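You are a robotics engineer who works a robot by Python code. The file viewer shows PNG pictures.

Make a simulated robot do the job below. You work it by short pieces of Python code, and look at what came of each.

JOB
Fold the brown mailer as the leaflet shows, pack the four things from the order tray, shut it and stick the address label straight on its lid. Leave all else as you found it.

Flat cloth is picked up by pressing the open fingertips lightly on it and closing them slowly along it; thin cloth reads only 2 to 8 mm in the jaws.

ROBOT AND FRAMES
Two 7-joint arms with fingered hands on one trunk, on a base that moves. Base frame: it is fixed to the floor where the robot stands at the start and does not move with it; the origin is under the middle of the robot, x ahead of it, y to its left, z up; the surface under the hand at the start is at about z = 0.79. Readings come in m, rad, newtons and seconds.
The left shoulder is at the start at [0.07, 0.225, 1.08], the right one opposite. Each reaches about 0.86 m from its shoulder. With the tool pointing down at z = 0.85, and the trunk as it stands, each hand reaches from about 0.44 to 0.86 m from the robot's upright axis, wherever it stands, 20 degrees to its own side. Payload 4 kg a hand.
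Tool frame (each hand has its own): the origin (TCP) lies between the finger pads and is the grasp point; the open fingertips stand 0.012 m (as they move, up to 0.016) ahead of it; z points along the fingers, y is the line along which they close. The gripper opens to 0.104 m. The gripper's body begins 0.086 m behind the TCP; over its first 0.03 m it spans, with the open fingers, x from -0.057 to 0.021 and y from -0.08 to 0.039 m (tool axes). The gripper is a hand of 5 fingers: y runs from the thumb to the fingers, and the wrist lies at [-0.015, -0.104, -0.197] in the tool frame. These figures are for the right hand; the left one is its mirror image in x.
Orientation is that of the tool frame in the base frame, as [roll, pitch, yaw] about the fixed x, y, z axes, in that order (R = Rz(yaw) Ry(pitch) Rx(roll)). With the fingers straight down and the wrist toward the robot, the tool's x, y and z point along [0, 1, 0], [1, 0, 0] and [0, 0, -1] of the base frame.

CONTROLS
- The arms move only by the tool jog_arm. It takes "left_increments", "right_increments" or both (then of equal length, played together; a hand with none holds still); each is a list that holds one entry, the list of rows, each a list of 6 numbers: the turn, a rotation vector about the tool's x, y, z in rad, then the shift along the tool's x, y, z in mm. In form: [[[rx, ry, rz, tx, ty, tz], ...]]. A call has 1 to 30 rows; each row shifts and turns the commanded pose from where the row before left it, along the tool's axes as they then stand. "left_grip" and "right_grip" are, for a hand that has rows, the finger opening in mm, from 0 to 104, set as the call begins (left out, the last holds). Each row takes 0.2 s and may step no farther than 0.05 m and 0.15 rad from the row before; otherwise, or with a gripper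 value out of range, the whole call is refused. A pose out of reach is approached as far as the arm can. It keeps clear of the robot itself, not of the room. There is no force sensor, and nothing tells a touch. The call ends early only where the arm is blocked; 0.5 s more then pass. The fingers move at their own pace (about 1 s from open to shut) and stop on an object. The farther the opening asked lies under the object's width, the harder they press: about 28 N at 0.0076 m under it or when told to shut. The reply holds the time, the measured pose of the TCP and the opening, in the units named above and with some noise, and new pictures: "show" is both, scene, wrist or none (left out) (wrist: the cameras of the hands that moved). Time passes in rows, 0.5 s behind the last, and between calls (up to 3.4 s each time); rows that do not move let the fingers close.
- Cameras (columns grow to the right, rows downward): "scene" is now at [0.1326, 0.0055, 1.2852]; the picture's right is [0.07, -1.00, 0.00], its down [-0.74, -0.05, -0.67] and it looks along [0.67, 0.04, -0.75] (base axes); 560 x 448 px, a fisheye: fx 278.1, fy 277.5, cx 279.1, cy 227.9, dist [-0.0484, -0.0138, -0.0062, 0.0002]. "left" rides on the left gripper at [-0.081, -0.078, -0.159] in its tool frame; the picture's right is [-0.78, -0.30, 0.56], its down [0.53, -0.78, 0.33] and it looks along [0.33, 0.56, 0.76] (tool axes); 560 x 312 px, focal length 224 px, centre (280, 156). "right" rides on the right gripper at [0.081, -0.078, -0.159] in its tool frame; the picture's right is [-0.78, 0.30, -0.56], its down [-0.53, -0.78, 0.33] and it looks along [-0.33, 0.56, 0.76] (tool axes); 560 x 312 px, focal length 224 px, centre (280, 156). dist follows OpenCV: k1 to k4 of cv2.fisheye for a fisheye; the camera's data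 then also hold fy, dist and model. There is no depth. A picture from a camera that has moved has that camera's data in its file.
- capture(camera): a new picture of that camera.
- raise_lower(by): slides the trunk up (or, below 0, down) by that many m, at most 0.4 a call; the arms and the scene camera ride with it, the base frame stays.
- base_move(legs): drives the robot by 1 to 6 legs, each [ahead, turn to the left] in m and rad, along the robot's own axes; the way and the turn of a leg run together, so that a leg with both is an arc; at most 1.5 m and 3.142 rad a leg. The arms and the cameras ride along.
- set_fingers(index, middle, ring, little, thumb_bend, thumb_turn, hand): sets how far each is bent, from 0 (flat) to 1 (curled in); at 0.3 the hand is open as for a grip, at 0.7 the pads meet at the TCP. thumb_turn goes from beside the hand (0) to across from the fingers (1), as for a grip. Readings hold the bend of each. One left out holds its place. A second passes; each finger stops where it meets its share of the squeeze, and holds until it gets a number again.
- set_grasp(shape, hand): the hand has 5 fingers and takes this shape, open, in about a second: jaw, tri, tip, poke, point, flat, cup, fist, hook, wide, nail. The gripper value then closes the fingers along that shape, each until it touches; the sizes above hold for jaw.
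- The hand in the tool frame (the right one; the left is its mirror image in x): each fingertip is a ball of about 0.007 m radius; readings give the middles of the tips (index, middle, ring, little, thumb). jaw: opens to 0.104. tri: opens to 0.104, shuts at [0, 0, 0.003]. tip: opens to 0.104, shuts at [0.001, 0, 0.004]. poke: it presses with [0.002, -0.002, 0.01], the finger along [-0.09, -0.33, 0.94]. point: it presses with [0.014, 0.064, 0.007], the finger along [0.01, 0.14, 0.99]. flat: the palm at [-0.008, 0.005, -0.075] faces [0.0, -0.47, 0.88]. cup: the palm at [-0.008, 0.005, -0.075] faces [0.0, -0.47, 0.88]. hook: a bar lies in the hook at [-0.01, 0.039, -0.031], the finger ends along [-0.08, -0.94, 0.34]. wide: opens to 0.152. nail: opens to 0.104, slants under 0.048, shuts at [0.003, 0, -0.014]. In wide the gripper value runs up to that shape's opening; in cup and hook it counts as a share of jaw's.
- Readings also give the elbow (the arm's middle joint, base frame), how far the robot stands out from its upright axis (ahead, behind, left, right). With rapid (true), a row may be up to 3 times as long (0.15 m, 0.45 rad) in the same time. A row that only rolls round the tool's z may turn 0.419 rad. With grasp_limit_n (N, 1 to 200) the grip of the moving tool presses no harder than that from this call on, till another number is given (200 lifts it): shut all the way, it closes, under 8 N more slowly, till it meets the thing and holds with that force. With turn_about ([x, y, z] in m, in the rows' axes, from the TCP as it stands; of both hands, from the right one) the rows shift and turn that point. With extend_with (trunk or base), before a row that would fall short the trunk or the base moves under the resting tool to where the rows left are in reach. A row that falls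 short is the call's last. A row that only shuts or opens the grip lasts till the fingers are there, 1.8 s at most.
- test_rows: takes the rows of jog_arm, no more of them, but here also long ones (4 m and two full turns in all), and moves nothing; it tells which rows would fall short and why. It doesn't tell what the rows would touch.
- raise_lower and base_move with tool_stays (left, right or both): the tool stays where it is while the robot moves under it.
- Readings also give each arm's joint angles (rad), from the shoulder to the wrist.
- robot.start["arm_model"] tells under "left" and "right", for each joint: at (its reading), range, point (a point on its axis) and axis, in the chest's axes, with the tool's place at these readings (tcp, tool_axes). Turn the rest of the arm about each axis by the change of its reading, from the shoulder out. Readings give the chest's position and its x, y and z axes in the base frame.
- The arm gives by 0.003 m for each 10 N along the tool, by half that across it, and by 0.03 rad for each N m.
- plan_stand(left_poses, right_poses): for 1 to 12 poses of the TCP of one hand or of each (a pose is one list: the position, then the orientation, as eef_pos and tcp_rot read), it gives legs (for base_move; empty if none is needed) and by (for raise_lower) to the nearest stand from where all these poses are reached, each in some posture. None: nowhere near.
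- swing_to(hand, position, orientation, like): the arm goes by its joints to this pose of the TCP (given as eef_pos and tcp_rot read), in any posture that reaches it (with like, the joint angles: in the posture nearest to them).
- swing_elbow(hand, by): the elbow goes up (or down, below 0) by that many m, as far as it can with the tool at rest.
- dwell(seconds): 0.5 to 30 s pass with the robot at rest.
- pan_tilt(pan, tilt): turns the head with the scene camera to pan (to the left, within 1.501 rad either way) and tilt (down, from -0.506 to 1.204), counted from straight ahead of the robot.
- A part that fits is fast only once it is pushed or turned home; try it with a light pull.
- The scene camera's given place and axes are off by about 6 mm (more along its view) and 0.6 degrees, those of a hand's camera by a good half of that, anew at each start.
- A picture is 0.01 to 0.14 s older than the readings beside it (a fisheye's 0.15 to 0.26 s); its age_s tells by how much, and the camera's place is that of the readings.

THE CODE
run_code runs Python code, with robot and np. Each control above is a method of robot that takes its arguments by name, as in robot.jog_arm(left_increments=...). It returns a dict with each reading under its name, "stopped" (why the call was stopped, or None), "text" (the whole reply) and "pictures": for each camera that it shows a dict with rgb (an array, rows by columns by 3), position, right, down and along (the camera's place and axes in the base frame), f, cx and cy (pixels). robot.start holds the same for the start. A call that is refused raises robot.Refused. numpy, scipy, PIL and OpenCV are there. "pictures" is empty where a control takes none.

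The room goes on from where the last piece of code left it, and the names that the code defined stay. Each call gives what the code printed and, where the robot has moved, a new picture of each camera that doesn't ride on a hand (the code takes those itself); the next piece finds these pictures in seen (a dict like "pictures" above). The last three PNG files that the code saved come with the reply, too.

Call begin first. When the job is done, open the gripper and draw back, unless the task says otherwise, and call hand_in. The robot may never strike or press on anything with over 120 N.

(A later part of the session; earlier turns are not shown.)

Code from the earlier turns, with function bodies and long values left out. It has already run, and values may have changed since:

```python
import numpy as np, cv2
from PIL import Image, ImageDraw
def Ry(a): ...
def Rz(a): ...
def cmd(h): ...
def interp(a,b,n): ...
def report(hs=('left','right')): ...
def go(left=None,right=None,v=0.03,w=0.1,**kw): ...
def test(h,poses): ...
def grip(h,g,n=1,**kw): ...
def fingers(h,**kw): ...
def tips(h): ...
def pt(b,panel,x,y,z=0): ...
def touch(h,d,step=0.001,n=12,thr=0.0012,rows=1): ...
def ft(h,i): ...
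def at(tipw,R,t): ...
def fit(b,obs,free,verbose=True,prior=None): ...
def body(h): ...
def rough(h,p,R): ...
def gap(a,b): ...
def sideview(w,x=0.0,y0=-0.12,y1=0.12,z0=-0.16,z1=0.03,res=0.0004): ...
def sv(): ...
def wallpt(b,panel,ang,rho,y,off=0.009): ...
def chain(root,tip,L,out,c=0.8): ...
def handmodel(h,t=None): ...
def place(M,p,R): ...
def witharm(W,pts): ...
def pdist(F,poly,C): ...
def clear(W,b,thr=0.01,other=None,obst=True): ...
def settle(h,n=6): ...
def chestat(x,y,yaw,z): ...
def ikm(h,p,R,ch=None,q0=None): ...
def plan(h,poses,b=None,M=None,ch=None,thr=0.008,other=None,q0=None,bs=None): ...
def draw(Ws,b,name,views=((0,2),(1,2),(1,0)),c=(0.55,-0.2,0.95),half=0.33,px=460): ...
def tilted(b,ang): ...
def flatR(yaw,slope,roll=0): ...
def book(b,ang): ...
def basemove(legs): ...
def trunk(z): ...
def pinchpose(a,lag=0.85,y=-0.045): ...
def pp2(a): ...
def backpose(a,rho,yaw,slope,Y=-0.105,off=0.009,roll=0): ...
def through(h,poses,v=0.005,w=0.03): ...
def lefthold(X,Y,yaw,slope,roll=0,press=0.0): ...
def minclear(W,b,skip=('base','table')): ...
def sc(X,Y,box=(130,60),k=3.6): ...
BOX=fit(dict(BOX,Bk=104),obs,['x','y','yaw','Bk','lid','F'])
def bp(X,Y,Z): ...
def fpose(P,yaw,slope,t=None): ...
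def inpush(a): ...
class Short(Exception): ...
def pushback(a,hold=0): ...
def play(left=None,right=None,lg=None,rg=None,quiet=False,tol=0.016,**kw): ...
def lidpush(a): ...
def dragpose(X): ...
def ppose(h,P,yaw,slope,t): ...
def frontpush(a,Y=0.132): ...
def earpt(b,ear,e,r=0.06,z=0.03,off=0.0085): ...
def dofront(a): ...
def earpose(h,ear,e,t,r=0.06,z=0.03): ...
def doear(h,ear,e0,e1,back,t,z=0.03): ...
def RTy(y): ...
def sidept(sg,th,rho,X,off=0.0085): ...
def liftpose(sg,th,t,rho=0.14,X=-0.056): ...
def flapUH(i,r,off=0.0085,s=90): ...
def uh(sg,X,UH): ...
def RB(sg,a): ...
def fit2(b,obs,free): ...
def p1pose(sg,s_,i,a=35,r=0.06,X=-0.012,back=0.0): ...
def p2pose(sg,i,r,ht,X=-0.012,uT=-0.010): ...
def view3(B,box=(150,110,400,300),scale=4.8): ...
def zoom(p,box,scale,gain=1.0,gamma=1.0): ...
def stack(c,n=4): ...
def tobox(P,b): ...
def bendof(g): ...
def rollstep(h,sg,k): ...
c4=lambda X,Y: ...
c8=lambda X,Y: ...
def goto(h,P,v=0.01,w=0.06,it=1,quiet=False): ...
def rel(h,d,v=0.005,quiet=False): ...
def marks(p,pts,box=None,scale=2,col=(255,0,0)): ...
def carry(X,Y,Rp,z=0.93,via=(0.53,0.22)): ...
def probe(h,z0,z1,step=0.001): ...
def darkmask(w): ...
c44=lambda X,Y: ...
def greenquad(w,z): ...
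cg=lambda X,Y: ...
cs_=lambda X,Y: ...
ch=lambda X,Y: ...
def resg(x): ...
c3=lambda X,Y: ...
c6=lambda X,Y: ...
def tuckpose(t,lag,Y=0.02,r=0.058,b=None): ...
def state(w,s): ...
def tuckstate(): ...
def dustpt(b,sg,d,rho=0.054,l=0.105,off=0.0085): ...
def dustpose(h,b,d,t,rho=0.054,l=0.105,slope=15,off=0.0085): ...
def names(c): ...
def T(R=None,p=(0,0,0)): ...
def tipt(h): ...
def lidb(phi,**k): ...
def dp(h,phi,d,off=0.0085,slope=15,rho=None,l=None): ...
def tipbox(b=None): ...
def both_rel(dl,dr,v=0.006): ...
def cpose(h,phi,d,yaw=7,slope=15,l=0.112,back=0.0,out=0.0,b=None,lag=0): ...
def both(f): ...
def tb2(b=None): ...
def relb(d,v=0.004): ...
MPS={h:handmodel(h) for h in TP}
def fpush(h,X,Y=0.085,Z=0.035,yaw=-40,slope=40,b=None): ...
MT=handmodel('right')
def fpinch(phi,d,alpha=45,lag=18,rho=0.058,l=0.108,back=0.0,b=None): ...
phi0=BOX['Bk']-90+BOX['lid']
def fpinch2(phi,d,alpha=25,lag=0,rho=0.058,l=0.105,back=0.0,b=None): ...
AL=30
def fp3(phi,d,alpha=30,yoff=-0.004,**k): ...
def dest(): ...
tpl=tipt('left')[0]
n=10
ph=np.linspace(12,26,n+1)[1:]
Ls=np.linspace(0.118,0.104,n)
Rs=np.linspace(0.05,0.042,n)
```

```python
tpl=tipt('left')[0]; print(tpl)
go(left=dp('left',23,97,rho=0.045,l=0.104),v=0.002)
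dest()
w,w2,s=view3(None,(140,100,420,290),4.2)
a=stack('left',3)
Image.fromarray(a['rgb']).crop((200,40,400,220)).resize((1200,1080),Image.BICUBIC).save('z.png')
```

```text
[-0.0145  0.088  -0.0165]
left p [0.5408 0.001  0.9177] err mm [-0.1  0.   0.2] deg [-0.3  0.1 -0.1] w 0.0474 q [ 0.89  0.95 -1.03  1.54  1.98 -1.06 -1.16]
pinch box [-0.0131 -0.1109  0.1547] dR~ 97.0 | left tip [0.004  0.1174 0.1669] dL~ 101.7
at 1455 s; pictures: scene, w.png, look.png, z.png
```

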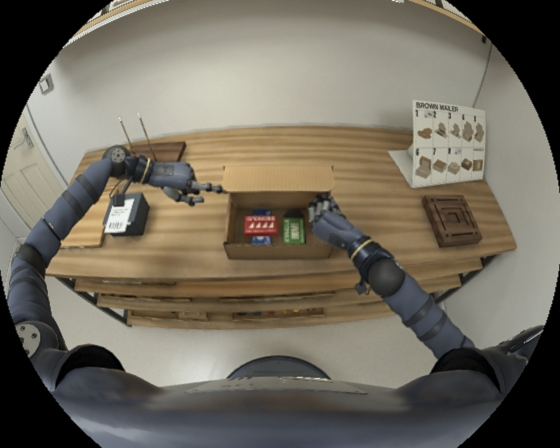

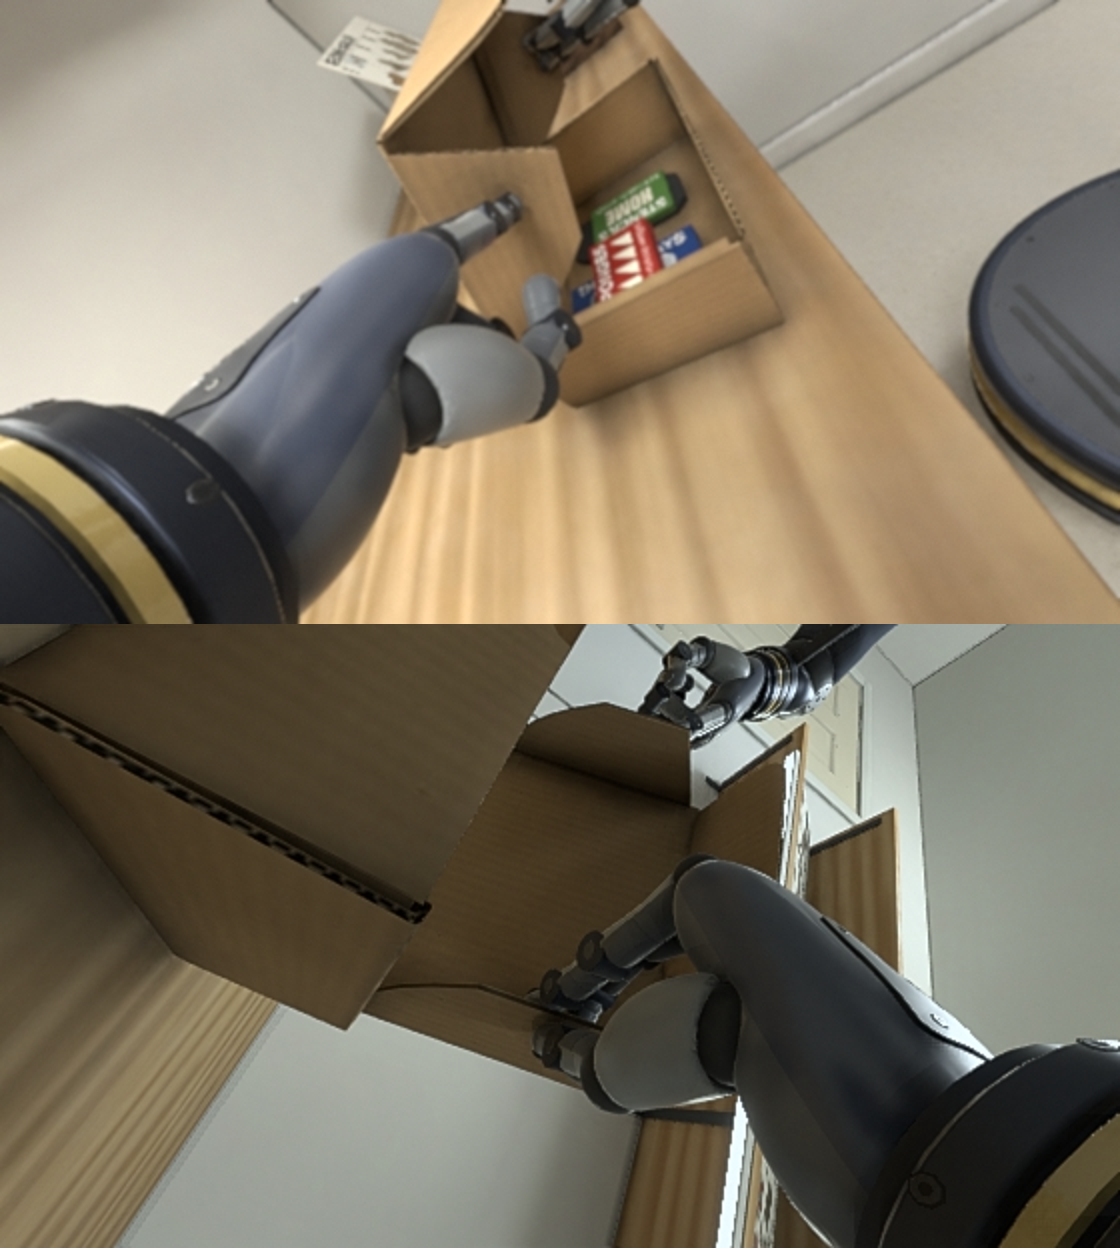

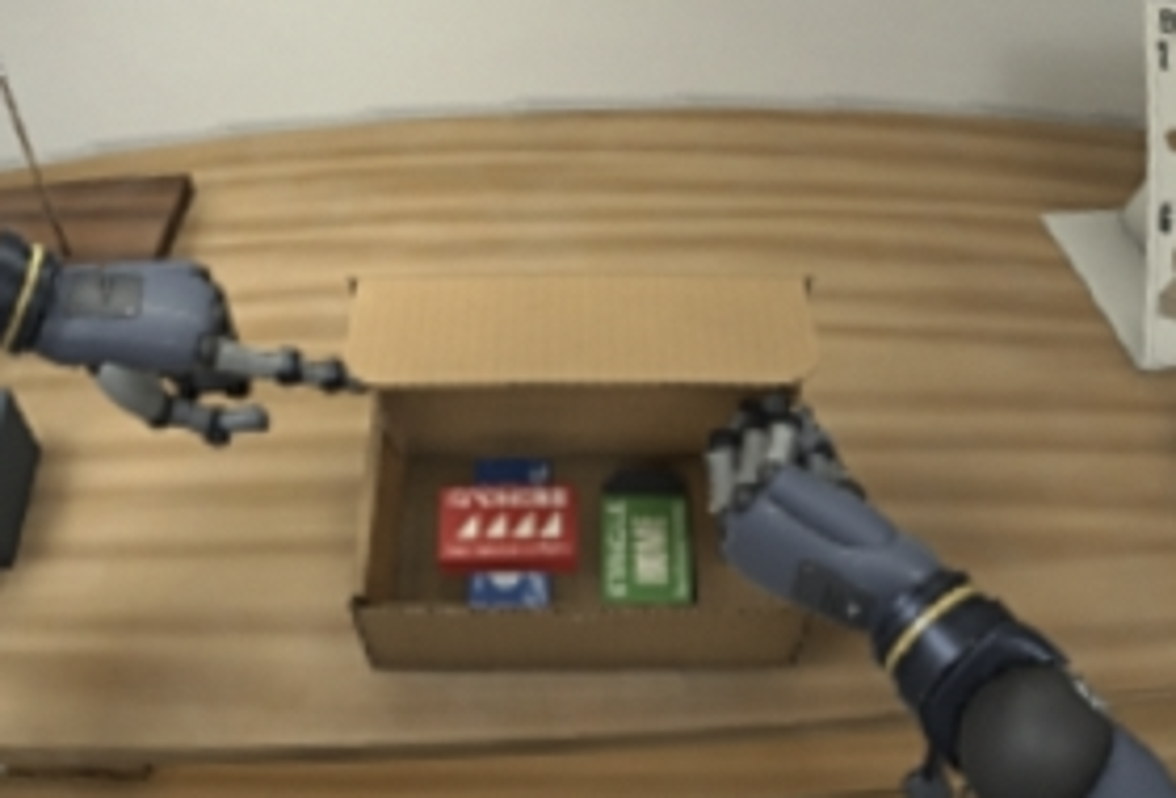

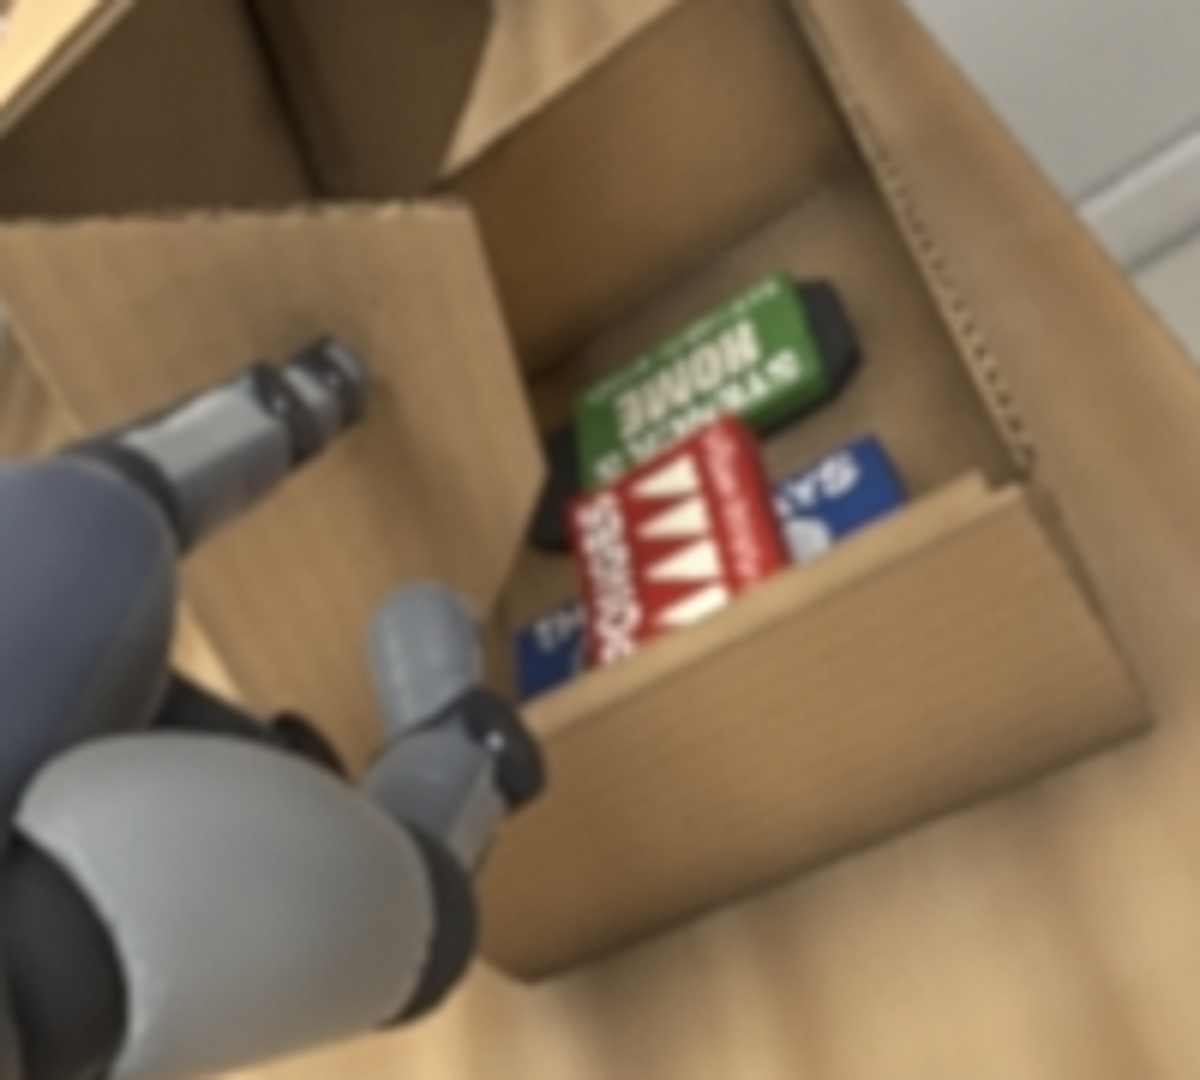

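```python
n=10
ph=np.linspace(26,41,n+1)[1:]
Bq=dict(BOX,x=0.5325)
pr=[fp3(p_,d,b=Bq,alpha=a_) for p_,d,a_ in zip(ph,np.linspace(95,92,n),np.linspace(30,33,n))]
pl=[dp('left',p_-3,d,rho=0.045,l=0.106) for p_,d in zip(ph,np.linspace(97,94,n))]
t1=test('right',pr); t2=test('left',pl); print(t1[:60],t2[:60])
plan('right',pr[-1:],bs=[lidb(38,dL=93,dR=93)],M=MT,thr=0.016)
plan('left',pl[-1:],bs=[lidb(38,dL=93,dR=93)],M=MPS['left'],thr=0.016)
P_,R_=pr[-1]; print('cam',P_+R_@np.array([0.085,-0.085,-0.168]))
if t1.startswith('every') and t2.startswith('every'):
    play(right=pr,left=pl,quiet=True)
report(); dest()
w,w2,s=view3(lidb(38,dL=94,dR=93),(140,100,420,290),4.2)
```

```text
every row is in reach
right fingertips at the last pose, as  every row is in reach
left fingertips at the last pose, as n
0 [ 0.498 -0.314  0.916] ik 0.0 [-0.2   0.44 -0.41  1.91 -0.44  0.21 -0.88] [(15.7, 'ring', 'dR'), (15.7, 'thumbtip', 'dR'), (15.9, 'thumb', 'sR')]
0 [0.523 0.004 0.895] ik 0.0 [ 0.83  0.97 -1.03  1.57  1.98 -1.02 -1.19] [(-4.8, 'indextip', 'dL'), (0.4, 'index', 'dL')]
cam [ 0.3389 -0.3883  0.807 ]
left p [0.5237 0.0023 0.896 ] err mm [ 0.2 -1.5  0.9] deg [-0.  -0.1  0. ] w 0.0397 q [ 0.83  0.97 -1.03  1.58  1.97 -1.01 -1.19]
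right p [ 0.4967 -0.3133  0.9193] err mm [-0.9  0.7  2.9] deg [ 0.1 -0.4  0.3] w 0.0 q [-0.2   0.45 -0.41  1.92 -0.41  0.22 -0.91]
pinch box [-0.0279 -0.1137  0.1279] dR~ 94.3 | left tip [-0.0165  0.1253  0.1371] dL~ 91.5
at 1458 s; pictures: scene, w.png, look.png
```

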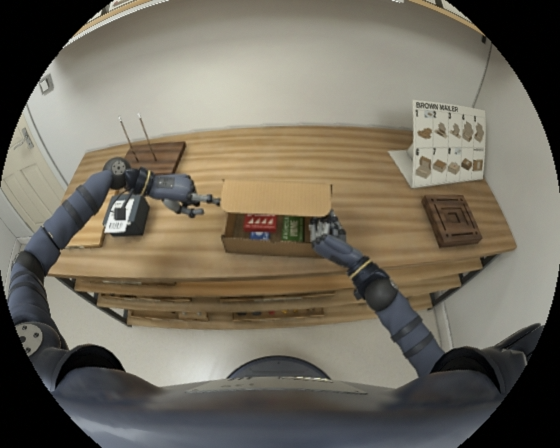

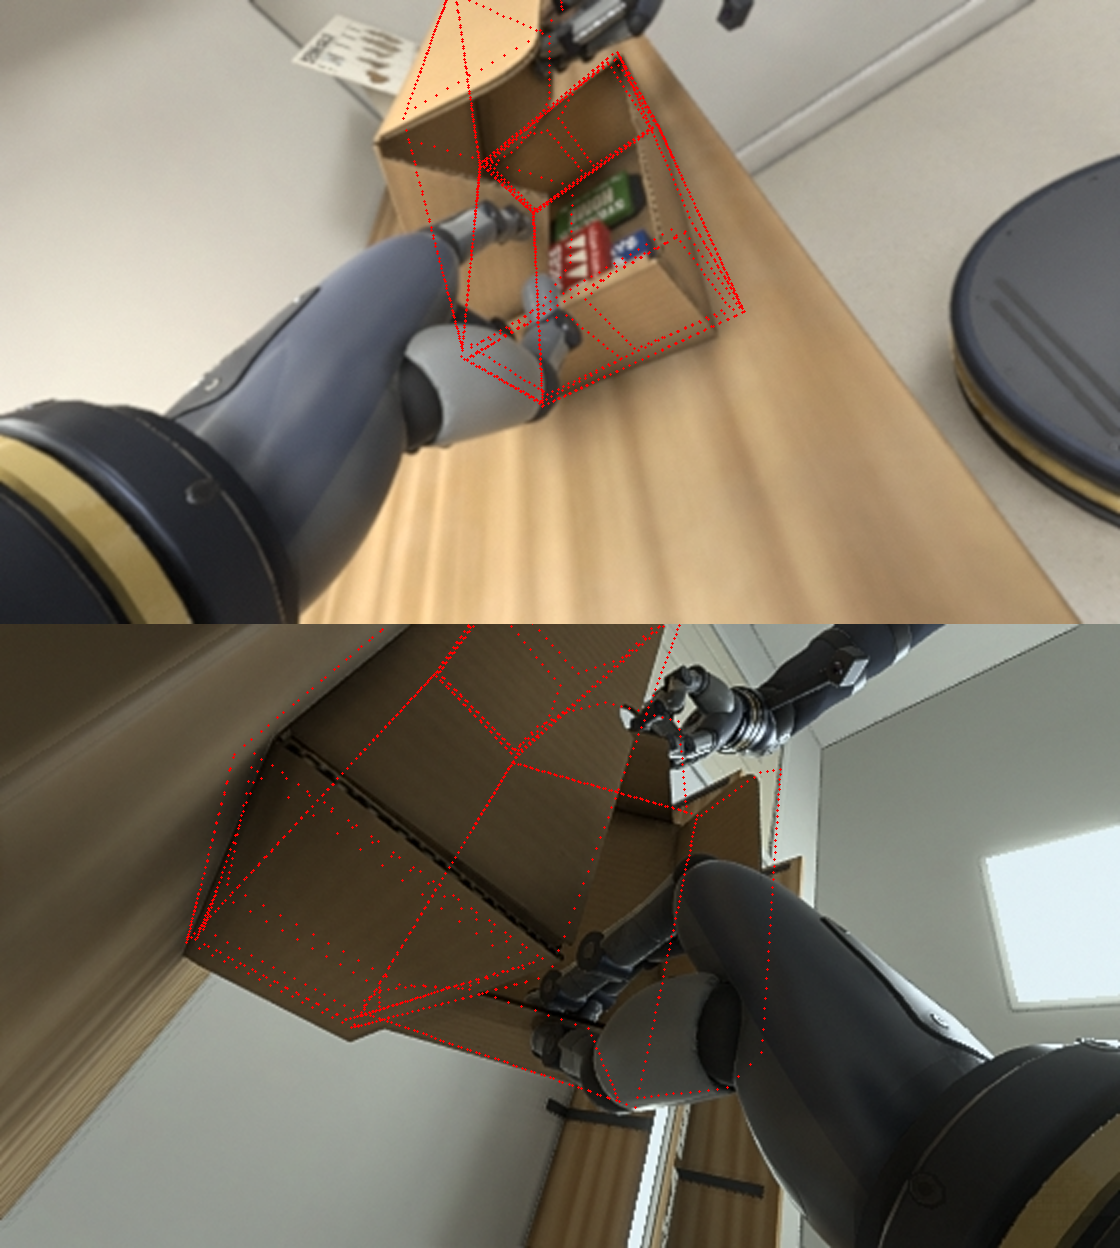

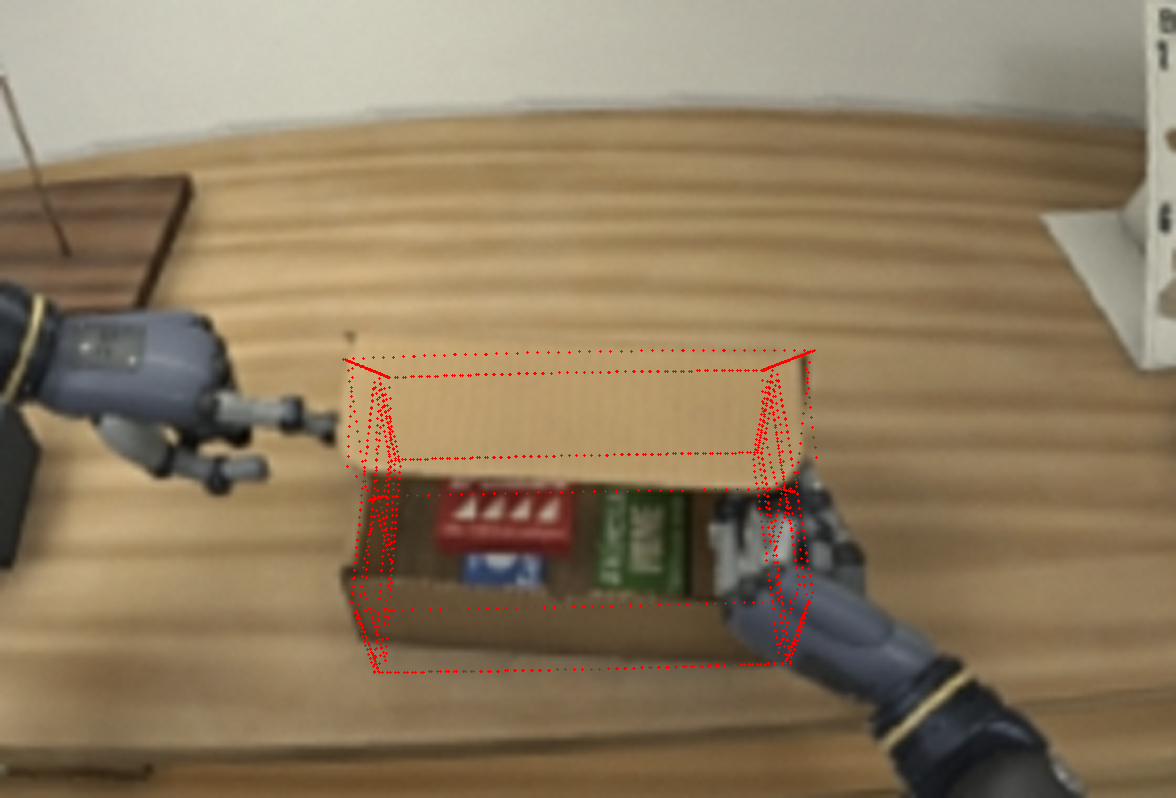

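```python
rel('left',(-0.003,0.03,0.003),0.004)
rel('left',(0.0,0.04,0.07),0.01)
BT=lidb(38,dL=90,dR=91); BT.update(x=0.540,y=-0.199,yaw=-5.5)
w,w2,s=view3(BT,(140,100,420,290),4.2)
wl=stack('left',3); sc=stack('scene',3)
Image.fromarray(wl['rgb']).crop((160,20,420,220)).resize((1300,1000),Image.BICUBIC).save('z.png')
```

```text
left p [0.5206 0.0334 0.8982] err mm [ 0.1 -0.4  0.1] deg [-0.  -0.1  0. ] w 0.049 q [ 0.82  1.03 -1.02  1.56  2.04 -1.04 -1.26]
left p [0.5215 0.0763 0.9676] err mm [ 1.   2.5 -0.5] deg [-0.  -0.1  0. ] w 0.048 q [ 0.9   1.13 -0.94  1.58  2.1  -1.19 -1.22]
at 1462 s; pictures: scene, w.png, look.png, z.png
```

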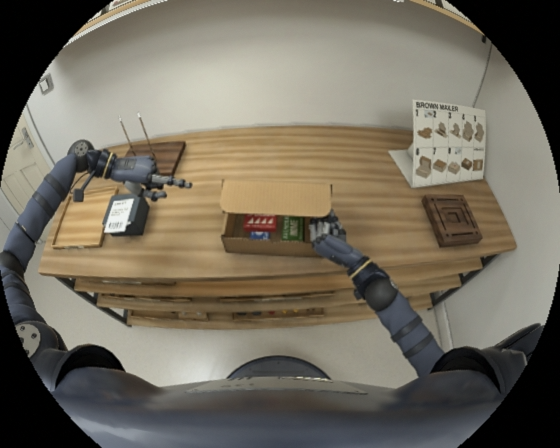

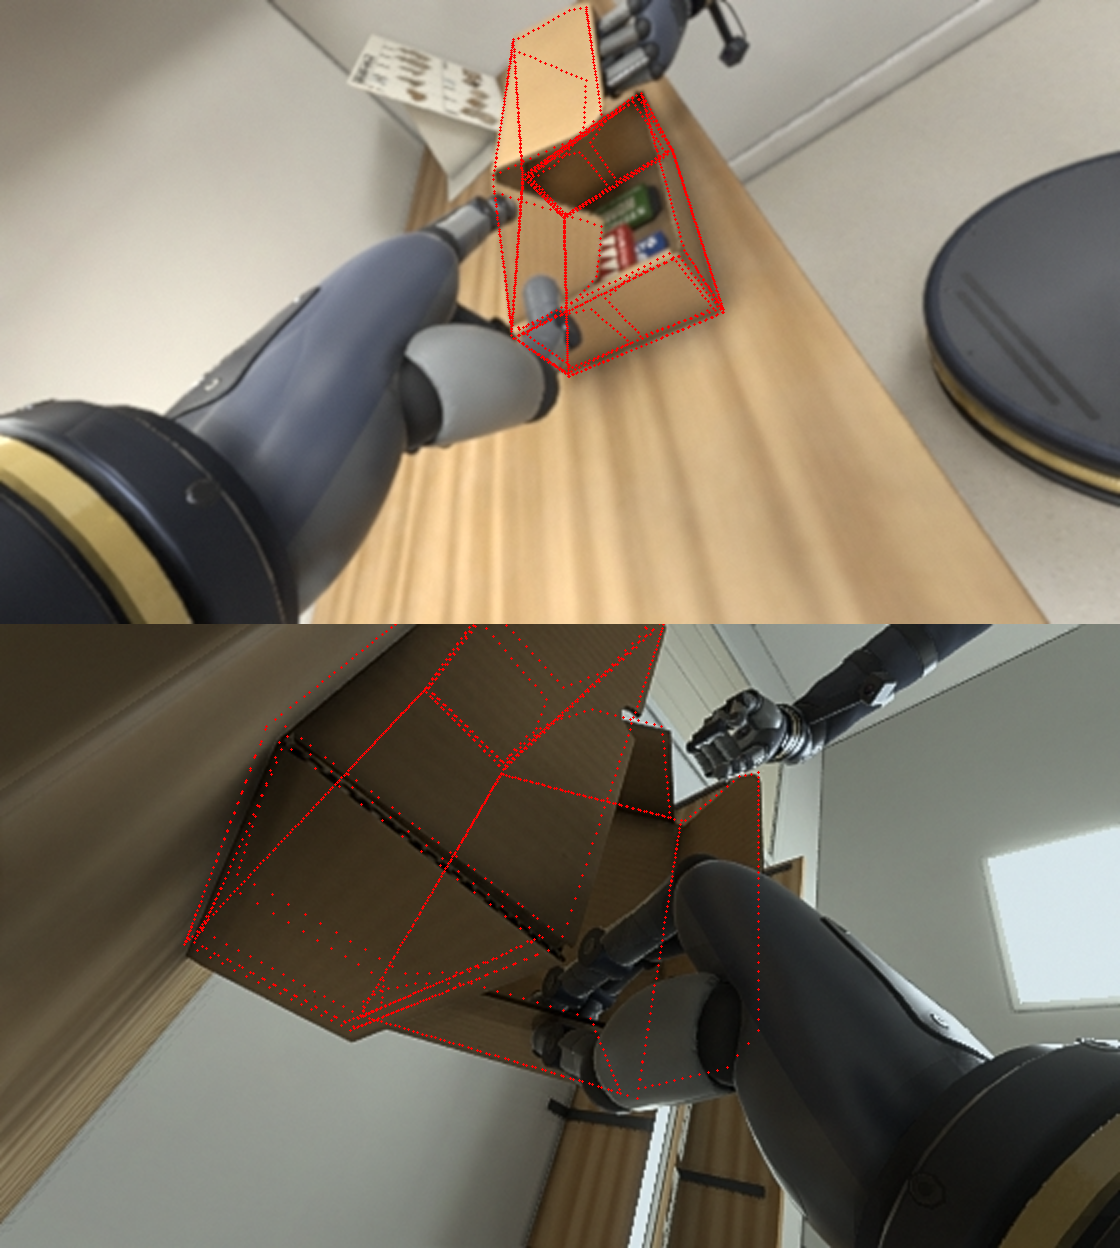

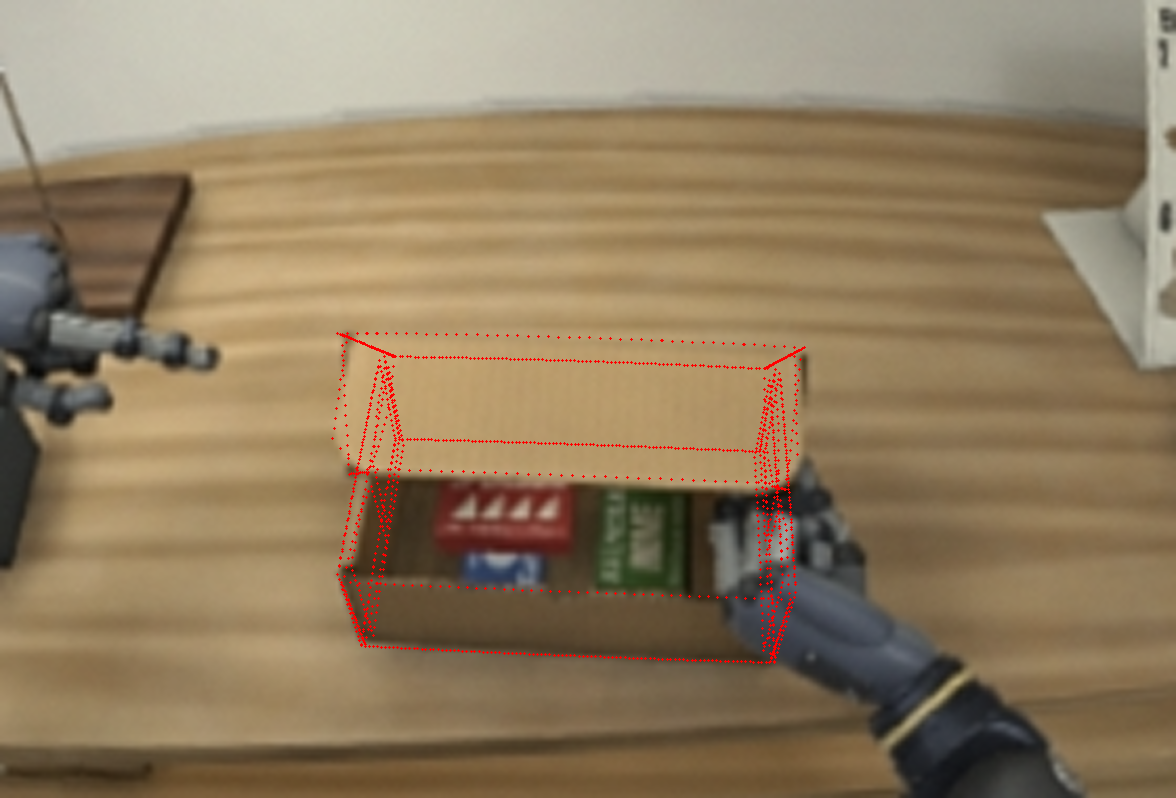

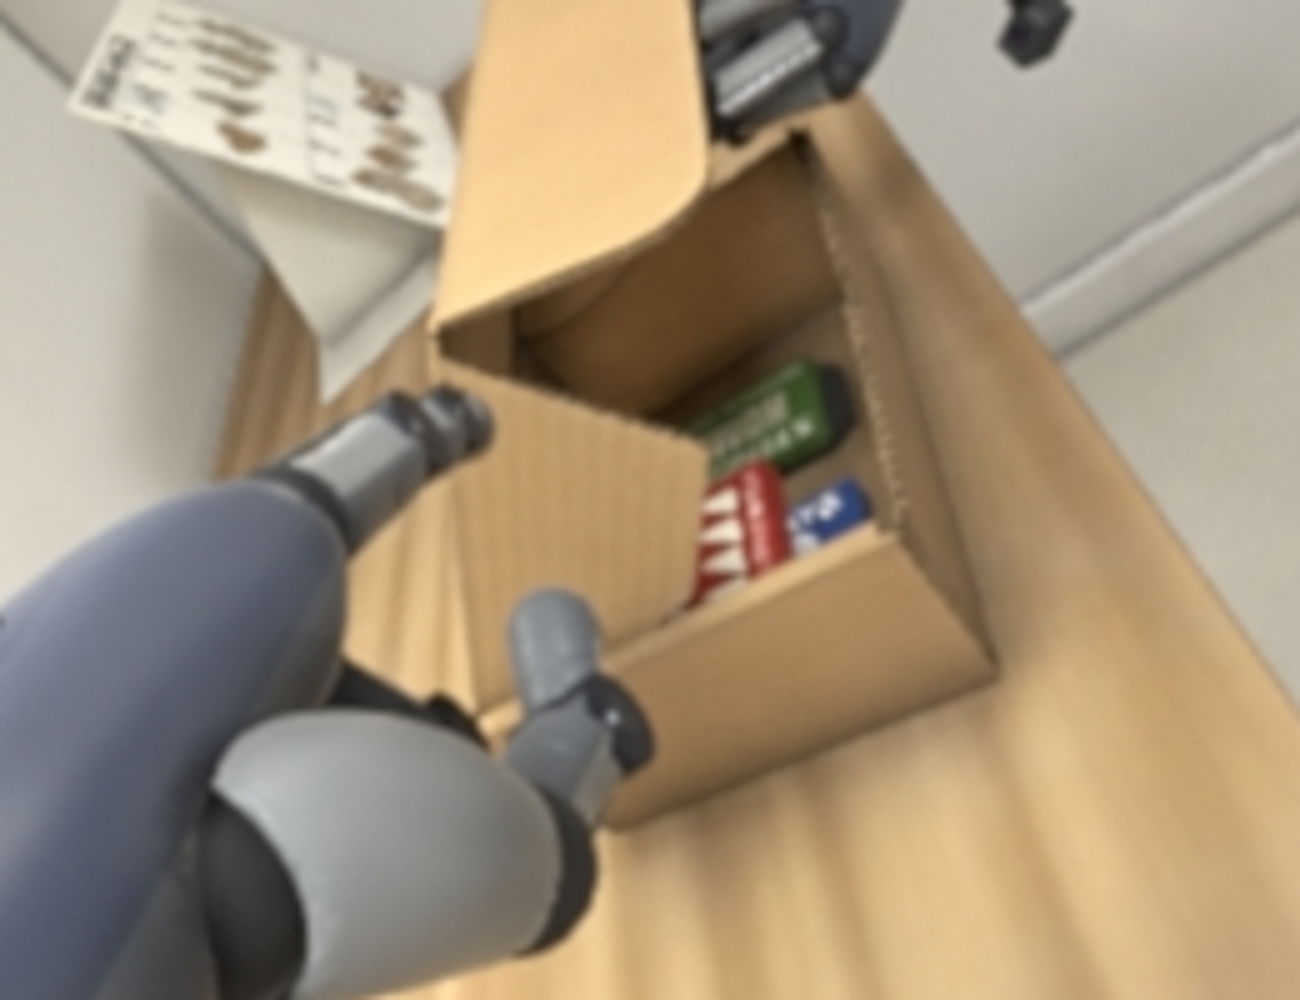

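```python
BOX.update(x=0.540,y=-0.200,yaw=-5.3,dL=90,dR=91,lid=38.5-(BOX['Bk']-90))
fingers('left',index=0.0); settle('left')
tpl=tipt('left')[0]; print(tpl); MPS['left']=handmodel('left')
TL=np.array([-0.0108,0.0965,-0.0245])
def lidpress(phi,l=0.13,Y=0.03,gap=0.0,slope=35,k=0.55,b=None,yaw=0):
    b=dict(b or BOX); b['lid']=phi-(b['Bk']-90)
    R=Rz(b['yaw'])@Ry(k*(90-phi))@flatR(-(90+yaw),slope)
    return at(pt(b,'lid',l,Y,-0.0085-gap),R,TL)
seq=[(38.5,0.16,0.06),(38.5,0.03,0.04),(38.5,0.03,0.0),(48,0.03,0),(58,0.03,0),(70,0.03,0),(90,0.03,0)]
ps=[lidpress(p_,Y=y_,gap=g_) for p_,y_,g_ in seq]
print(test('left',ps)[:200])
plan('left',ps,bs=[lidb(p_) for p_,_,_ in seq],M=MPS['left'],thr=0.02)
print(cmd('left')[0], tobox(pt(BOX,'lid',0.13,0.03,-0.0085),BOX))
plan('left',interp(cmd('left'),ps[0],3)+interp(ps[0],ps[1],3),b=BOX,M=MPS['left'],thr=0.03)
```

```text
[-0.0113  0.096  -0.0249]
left hand would fall short: row 1, 2 (row 1: the arm is stretched; short by 0.013 m and 0.07 rad; another posture of the arm reaches the last pose; with extend_with the robot looks for a place from wh
0 [0.623 0.052 1.004] ik 0.019 [ 1.5   0.36 -1.54  0.4   2.1  -1.91 -1.35] []
1 [ 0.596 -0.076  0.991] ik 0.0 [ 1.46  0.18 -1.52  0.43  2.13 -1.81 -1.17] []
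2 [ 0.565 -0.073  0.966] ik 0.0 [ 1.41  0.35 -1.52  0.79  2.14 -1.67 -1.04] [(0.2, 'indextip', 'lid'), (5.6, 'thumb', 'lid'), (5.9, 'thumbtip', 'lid'), (6.5, 'thumb', 'dL'), (7.5, 'index', 'lid'), (10.8, 'thumb', 'tuck'), (14.8, 'thumbtip', 'tuck')]
3 [ 0.549 -0.072  0.953] ik 0.0 [ 1.39  0.48 -1.52  1.04  2.1  -1.52 -0.98] [(0.3, 'indextip', 'lid'), (6.5, 'thumb', 'lid'), (6.6, 'thumbtip', 'lid'), (7.6, 'thumb', 'dL'), (7.8, 'index', 'lid'), (12.0, 'thumb', 'tuck'), (15.6, 'thumbtip', 'tuck')]
4 [ 0.536 -0.07   0.936] ik 0.0 [ 1.37  0.57 -1.53  1.23  2.03 -1.39 -0.95] [(0.3, 'indextip', 'lid'), (7.3, 'thumbtip', 'lid'), (7.4, 'thumb', 'lid'), (8.0, 'index', 'lid'), (8.7, 'thumb', 'dL'), (13.3, 'thumb', 'tuck'), (16.5, 'thumbtip', 'tuck')]
5 [ 0.524 -0.069  0.914] ik 0.0 [ 1.33  0.65 -1.55  1.41  1.94 -1.23 -0.93] [(0.4, 'indextip', 'lid'), (8.0, 'thumbtip', 'lid'), (8.2, 'index', 'lid'), (8.4, 'thumb', 'lid'), (10.0, 'thumb', 'dL'), (14.9, 'thumb', 'tuck'), (16.5, 'middle', 'lid')]
6 [ 0.516 -0.068  0.871] ik 0.0 [ 1.27  0.74 -1.59  1.59  1.75 -0.99 -0.9 ] [(0.5, 'indextip', 'lid'), (8.3, 'index', 'lid'), (9.1, 'thumbtip', 'lid'), (9.8, 'thumb', 'lid'), (11.8, 'thumb', 'dL'), (13.4, 'thumb', 'iL'), (13.4, 'thumb', 'pL')]
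[0.5205 0.0738 0.9681] [0.0092 0.03   0.191 ]
0 [0.555 0.067 0.98 ] ik 0.0 [ 1.11  0.89 -1.02  1.29  1.99 -1.5  -1.14] []
1 [0.589 0.059 0.992] ik 0.0 [ 1.29  0.62 -1.12  0.86  1.91 -1.77 -1.19] []
2 [0.623 0.052 1.004] ik 0.019 [ 1.5   0.36 -1.54  0.4   2.1  -1.91 -1.35] []
3 [0.614 0.009 1.   ] ik 0.011 [ 1.49  0.12 -1.26  0.06  1.78 -1.98 -1.47] []
4 [ 0.605 -0.033  0.995] ik 0.0 [ 1.47  0.07 -1.25  0.06  1.8  -1.95 -1.4 ] []
5 [ 0.596 -0.076  0.991] ik 0.0 [ 1.39  0.16 -1.15  0.43  1.78 -1.88 -1.14] []
at 1463 s; pictures: scene
```

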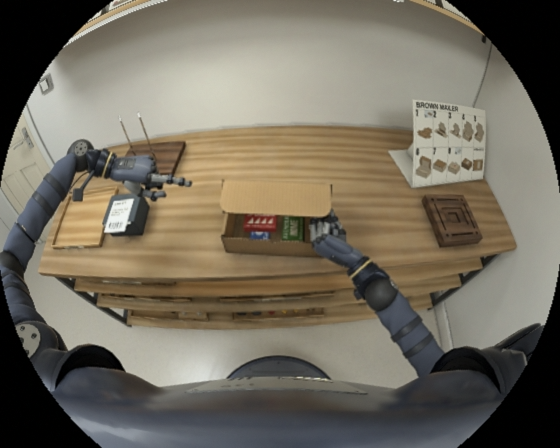

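```python
fingers('left',thumb_bend=0.35,thumb_turn=1.0); settle('left'); print(np.round(tipt('left'),4))
MPS['left']=handmodel('left')
KL=dict(k=0.0,slope=35)
seq=[(38.5,0.15,0.045),(38.5,0.03,0.03),(38.5,0.03,0.0),(48,0.03,0),(58,0.03,0),(70,0.03,0),(90,0.03,0)]
ps=[lidpress(p_,Y=y_,gap=g_,**KL) for p_,y_,g_ in seq]
print(test('left',ps)[:200])
plan('left',ps,bs=[lidb(p_) for p_,_,_ in seq],M=MPS['left'],thr=0.02)
plan('left',interp(cmd('left'),ps[0],3)+interp(ps[0],ps[1],3),b=BOX,M=MPS['left'],thr=0.03)
```

```text
[[-0.0113  0.096  -0.0249]
 [ 0.0091 -0.0066 -0.0576]
 [ 0.0245 -0.0103 -0.0632]
 [ 0.0377 -0.0084 -0.0667]
 [ 0.0002 -0.0531  0.0025]]
every row is in reach
left fingertips at the last pose, as now bent (base frame): [[0.494, -0.165, 0.885], [0.525, -0.069, 0.929], [0.541, -0.068, 0.936], [0.553, -0.071, 0.94], [0.521, -0.016, 0.875]
0 [0.618 0.043 0.998] ik 0.0 [ 1.28  0.7  -1.1   1.14  1.74 -1.55 -1.2 ] []
1 [ 0.595 -0.076  0.989] ik 0.0 [ 1.27  0.55 -1.15  1.3   1.67 -1.43 -0.94] []
2 [ 0.572 -0.074  0.97 ] ik 0.0 [ 1.21  0.61 -1.15  1.42  1.65 -1.39 -0.9 ] [(-0.1, 'indextip', 'lid'), (4.8, 'index', 'lid'), (15.2, 'index', 'tuck')]
3 [ 0.555 -0.072  0.956] ik 0.0 [ 1.17  0.65 -1.16  1.49  1.64 -1.36 -0.87] [(0.0, 'indextip', 'lid'), (5.9, 'index', 'lid'), (17.6, 'index', 'tuck')]
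4 [ 0.54  -0.071  0.939] ik 0.0 [ 1.13  0.68 -1.17  1.55  1.62 -1.32 -0.85] [(0.1, 'indextip', 'lid'), (6.9, 'index', 'lid'), (19.1, 'index', 'tuck')]
5 [ 0.527 -0.069  0.915] ik 0.0 [ 1.08  0.7  -1.19  1.59  1.59 -1.27 -0.85] [(0.3, 'indextip', 'lid'), (7.7, 'index', 'lid'), (19.5, 'middle', 'lid')]
6 [ 0.516 -0.068  0.871] ik 0.0 [ 1.01  0.71 -1.21  1.59  1.55 -1.2  -0.88] [(0.5, 'indextip', 'lid'), (8.3, 'index', 'lid'), (13.5, 'middle', 'lid'), (15.9, 'middle', 'dL'), (18.2, 'middle', 'iL'), (18.2, 'middle', 'pL')]
0 [0.553 0.063 0.978] ik 0.0 [ 1.04  0.99 -0.99  1.47  1.96 -1.32 -1.16] []
1 [0.585 0.053 0.988] ik 0.0 [ 1.17  0.85 -1.05  1.32  1.85 -1.44 -1.16] []
2 [0.618 0.043 0.998] ik 0.0 [ 1.29  0.7  -1.11  1.14  1.75 -1.55 -1.21] []
3 [0.61  0.003 0.995] ik 0.0 [ 1.28  0.66 -1.12  1.21  1.73 -1.5  -1.11] []
4 [ 0.603 -0.036  0.992] ik 0.0 [ 1.27  0.61 -1.14  1.27  1.71 -1.46 -1.02] []
5 [ 0.595 -0.076  0.989] ik 0.0 [ 1.27  0.56 -1.16  1.3   1.68 -1.43 -0.94] [(29.9, 'indextip', 'lid')]
at 1465 s; pictures: scene
```

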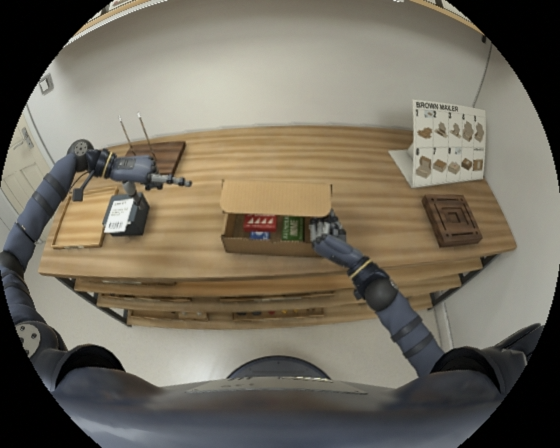

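```python
YL=0.015
go(left=lidpress(38.5,Y=0.15,gap=0.045,**KL),v=0.012,w=0.06)
go(left=lidpress(38.5,Y=YL,gap=0.025,**KL),v=0.012,w=0.06)
go(left=lidpress(38.5,Y=YL,gap=-0.003,**KL),v=0.003,w=0.06)
def lidest(b=None):
    b=b or BOX; q=tobox(tips('left')[0],b); hz=tobox(pt(b,'lid',0,0,0),b)
    v=np.array([hz[0]-q[0],q[2]-hz[2]]); r=np.hypot(*v); ph_=np.degrees(np.arctan2(v[0],v[1])+np.arcsin(0.0085/r))
    print('left tip',np.round(q,4),'phi~',round(ph_,1),'l~',round(r,3),'tool',np.round(tipt('left')[0],4)); return ph_
lidest()
grip('right',34,n=5); report(); lidest()
w,w2,s=view3(BOX,(140,100,420,290),4.2)
```

```text
left p [0.618  0.0409 0.9981] err mm [ 0.  -1.7  0.1] deg [-0.1 -0.1 -0.1] w 0.1378 q [ 1.3   0.7  -1.13  1.15  1.77 -1.54 -1.21]
left p [ 0.5909 -0.0898  0.9839] err mm [ 1.   0.6 -1.6] deg [-0.1 -0.1 -0. ] w 0.1378 q [ 1.28  0.55 -1.18  1.32  1.68 -1.4  -0.91]
left p [ 0.5692 -0.0886  0.9676] err mm [ 1.1 -0.3 -0.5] deg [-0.2 -0.2  0.1] w 0.1379 q [ 1.23  0.6  -1.18  1.43  1.66 -1.36 -0.87]
left tip [0.0074 0.0148 0.1893] phi~ 39.6 l~ 0.13 tool [-0.0116  0.0965 -0.0249]
left p [ 0.5693 -0.0889  0.9688] err mm [ 1.2 -0.6  0.7] deg [-0.3 -0.1  0.1] w 0.1388 q [ 1.23  0.6  -1.18  1.43  1.66 -1.36 -0.87]
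right p [ 0.4979 -0.3134  0.9169] err mm [0.3 0.6 0.5] deg [ 0.  -0.   0.1] w 0.0331 q [-0.2   0.45 -0.42  1.92 -0.4   0.2  -0.91]
left tip [0.01   0.0139 0.1921] phi~ 37.9 l~ 0.131 tool [-0.0091  0.097  -0.0264]
at 1476 s; pictures: scene, w.png, look.png
```

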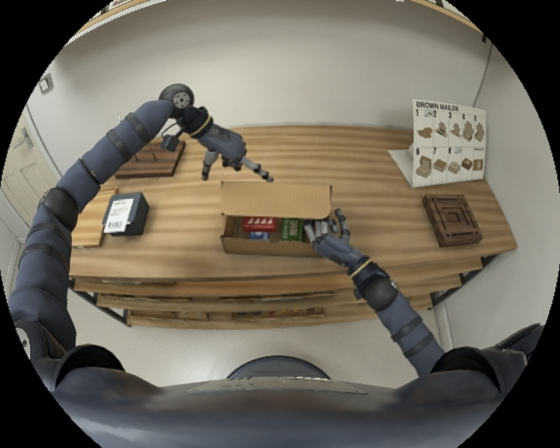

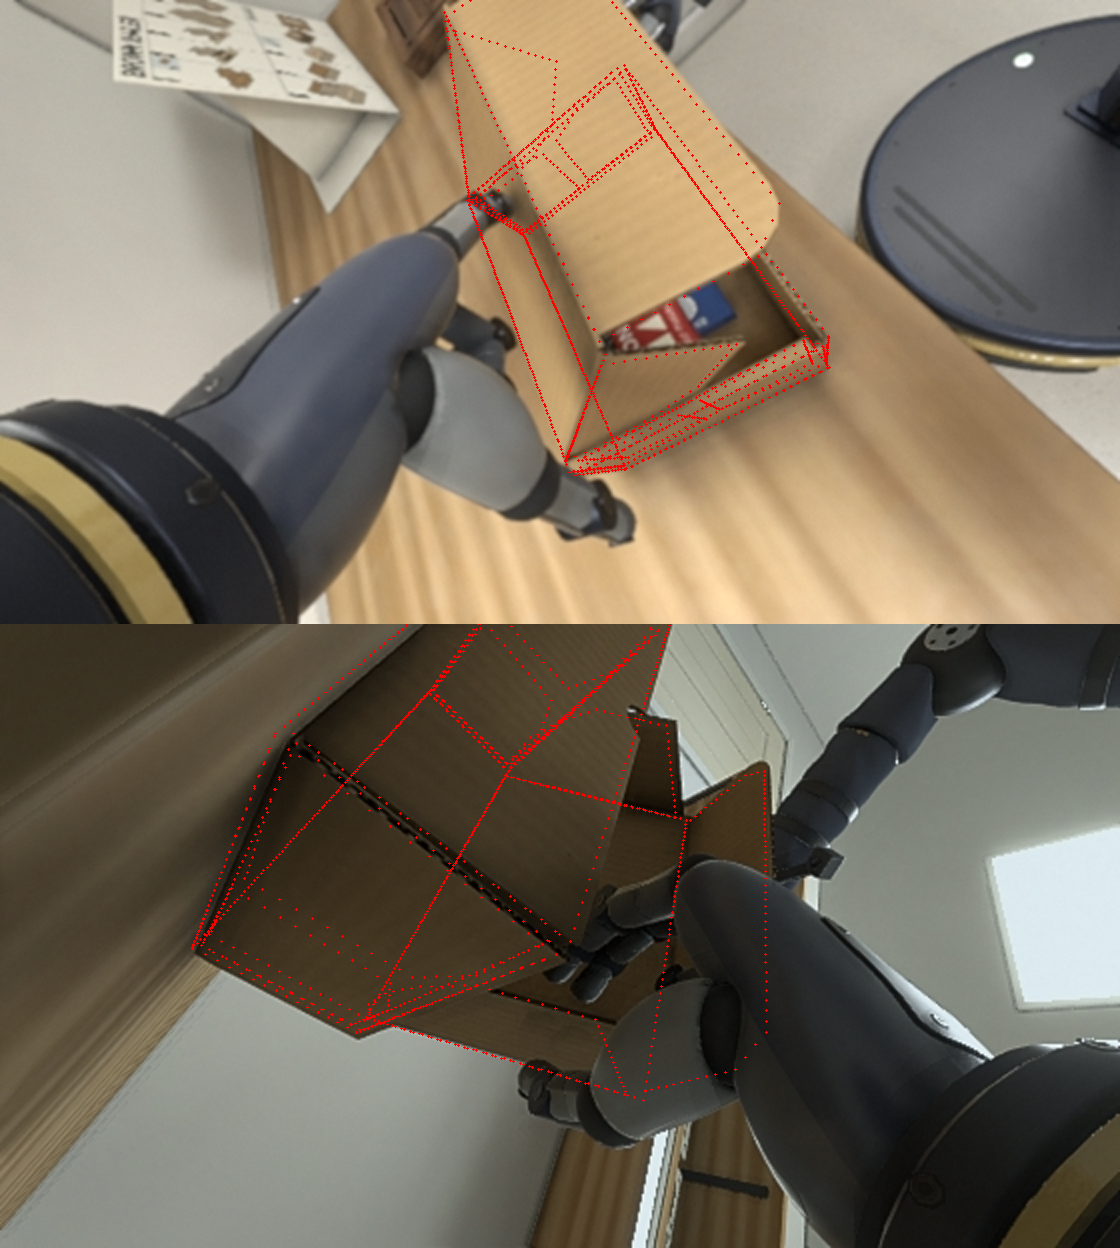

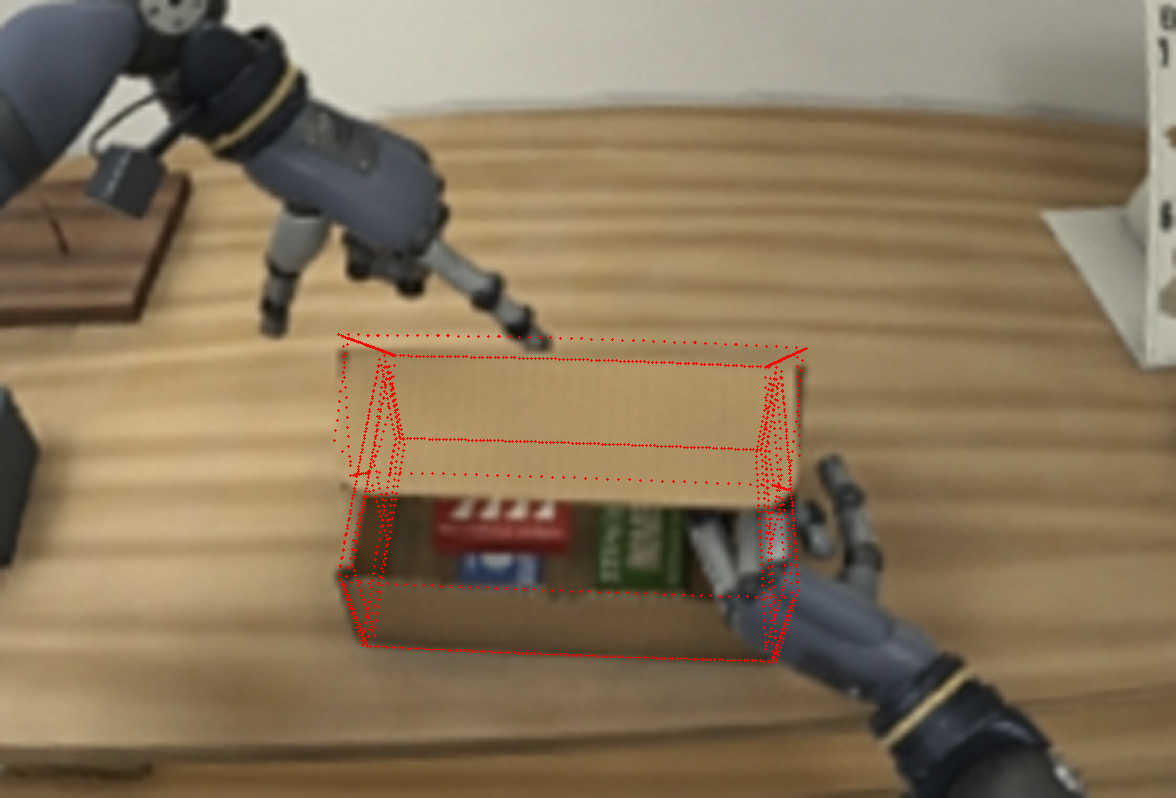

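```python
BOX.update(y=-0.1985,lid=40-(BOX['Bk']-90))
P_,R_=cmd('right')
ps=[(P_+np.array([-0.03,0.0,0.0]),R_),(P_+np.array([-0.07,-0.008,0.002]),R_),(P_+np.array([-0.095,-0.07,0.03]),R_)]
t1=test('right',ps); print(t1[:100]); plan('right',ps,b=BOX,M=MT,thr=0.02)
if t1.startswith('every'):
    play(right=through('right',ps,0.007,0.05),quiet=True)
report(); lidest()
w,w2,s=view3(BOX,(140,100,420,290),4.2)
```

```text
every row is in reach
right fingertips at the last pose, as now bent (base frame): [[0.409, -0.36, 0
0 [ 0.468 -0.314  0.916] ik 0.0 [-0.3   0.45 -0.38  1.99 -0.42  0.22 -0.94] [(16.9, 'middletip', 'dR'), (17.6, 'indextip', 'dR')]
1 [ 0.428 -0.322  0.918] ik 0.0 [-0.45  0.46 -0.32  2.07 -0.42  0.27 -0.97] []
2 [ 0.403 -0.384  0.946] ik 0.0 [-0.61  0.59 -0.13  2.18 -0.33  0.34 -0.91] []
left p [ 0.569  -0.0885  0.9683] err mm [ 0.9 -0.2  0.2] deg [-0.1 -0.2 -0. ] w 0.1379 q [ 1.23  0.59 -1.18  1.43  1.66 -1.36 -0.87]
right p [ 0.4012 -0.3839  0.946 ] err mm [-1.4  0.1 -0.4] deg [-0.  -0.1  0.2] w 0.0329 q [-0.61  0.6  -0.12  2.17 -0.34  0.35 -0.9 ]
left tip [0.0079 0.0126 0.1899] phi~ 39.3 l~ 0.13 tool [-0.0107  0.0973 -0.025 ]
at 1481 s; pictures: scene, w.png, look.png
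```

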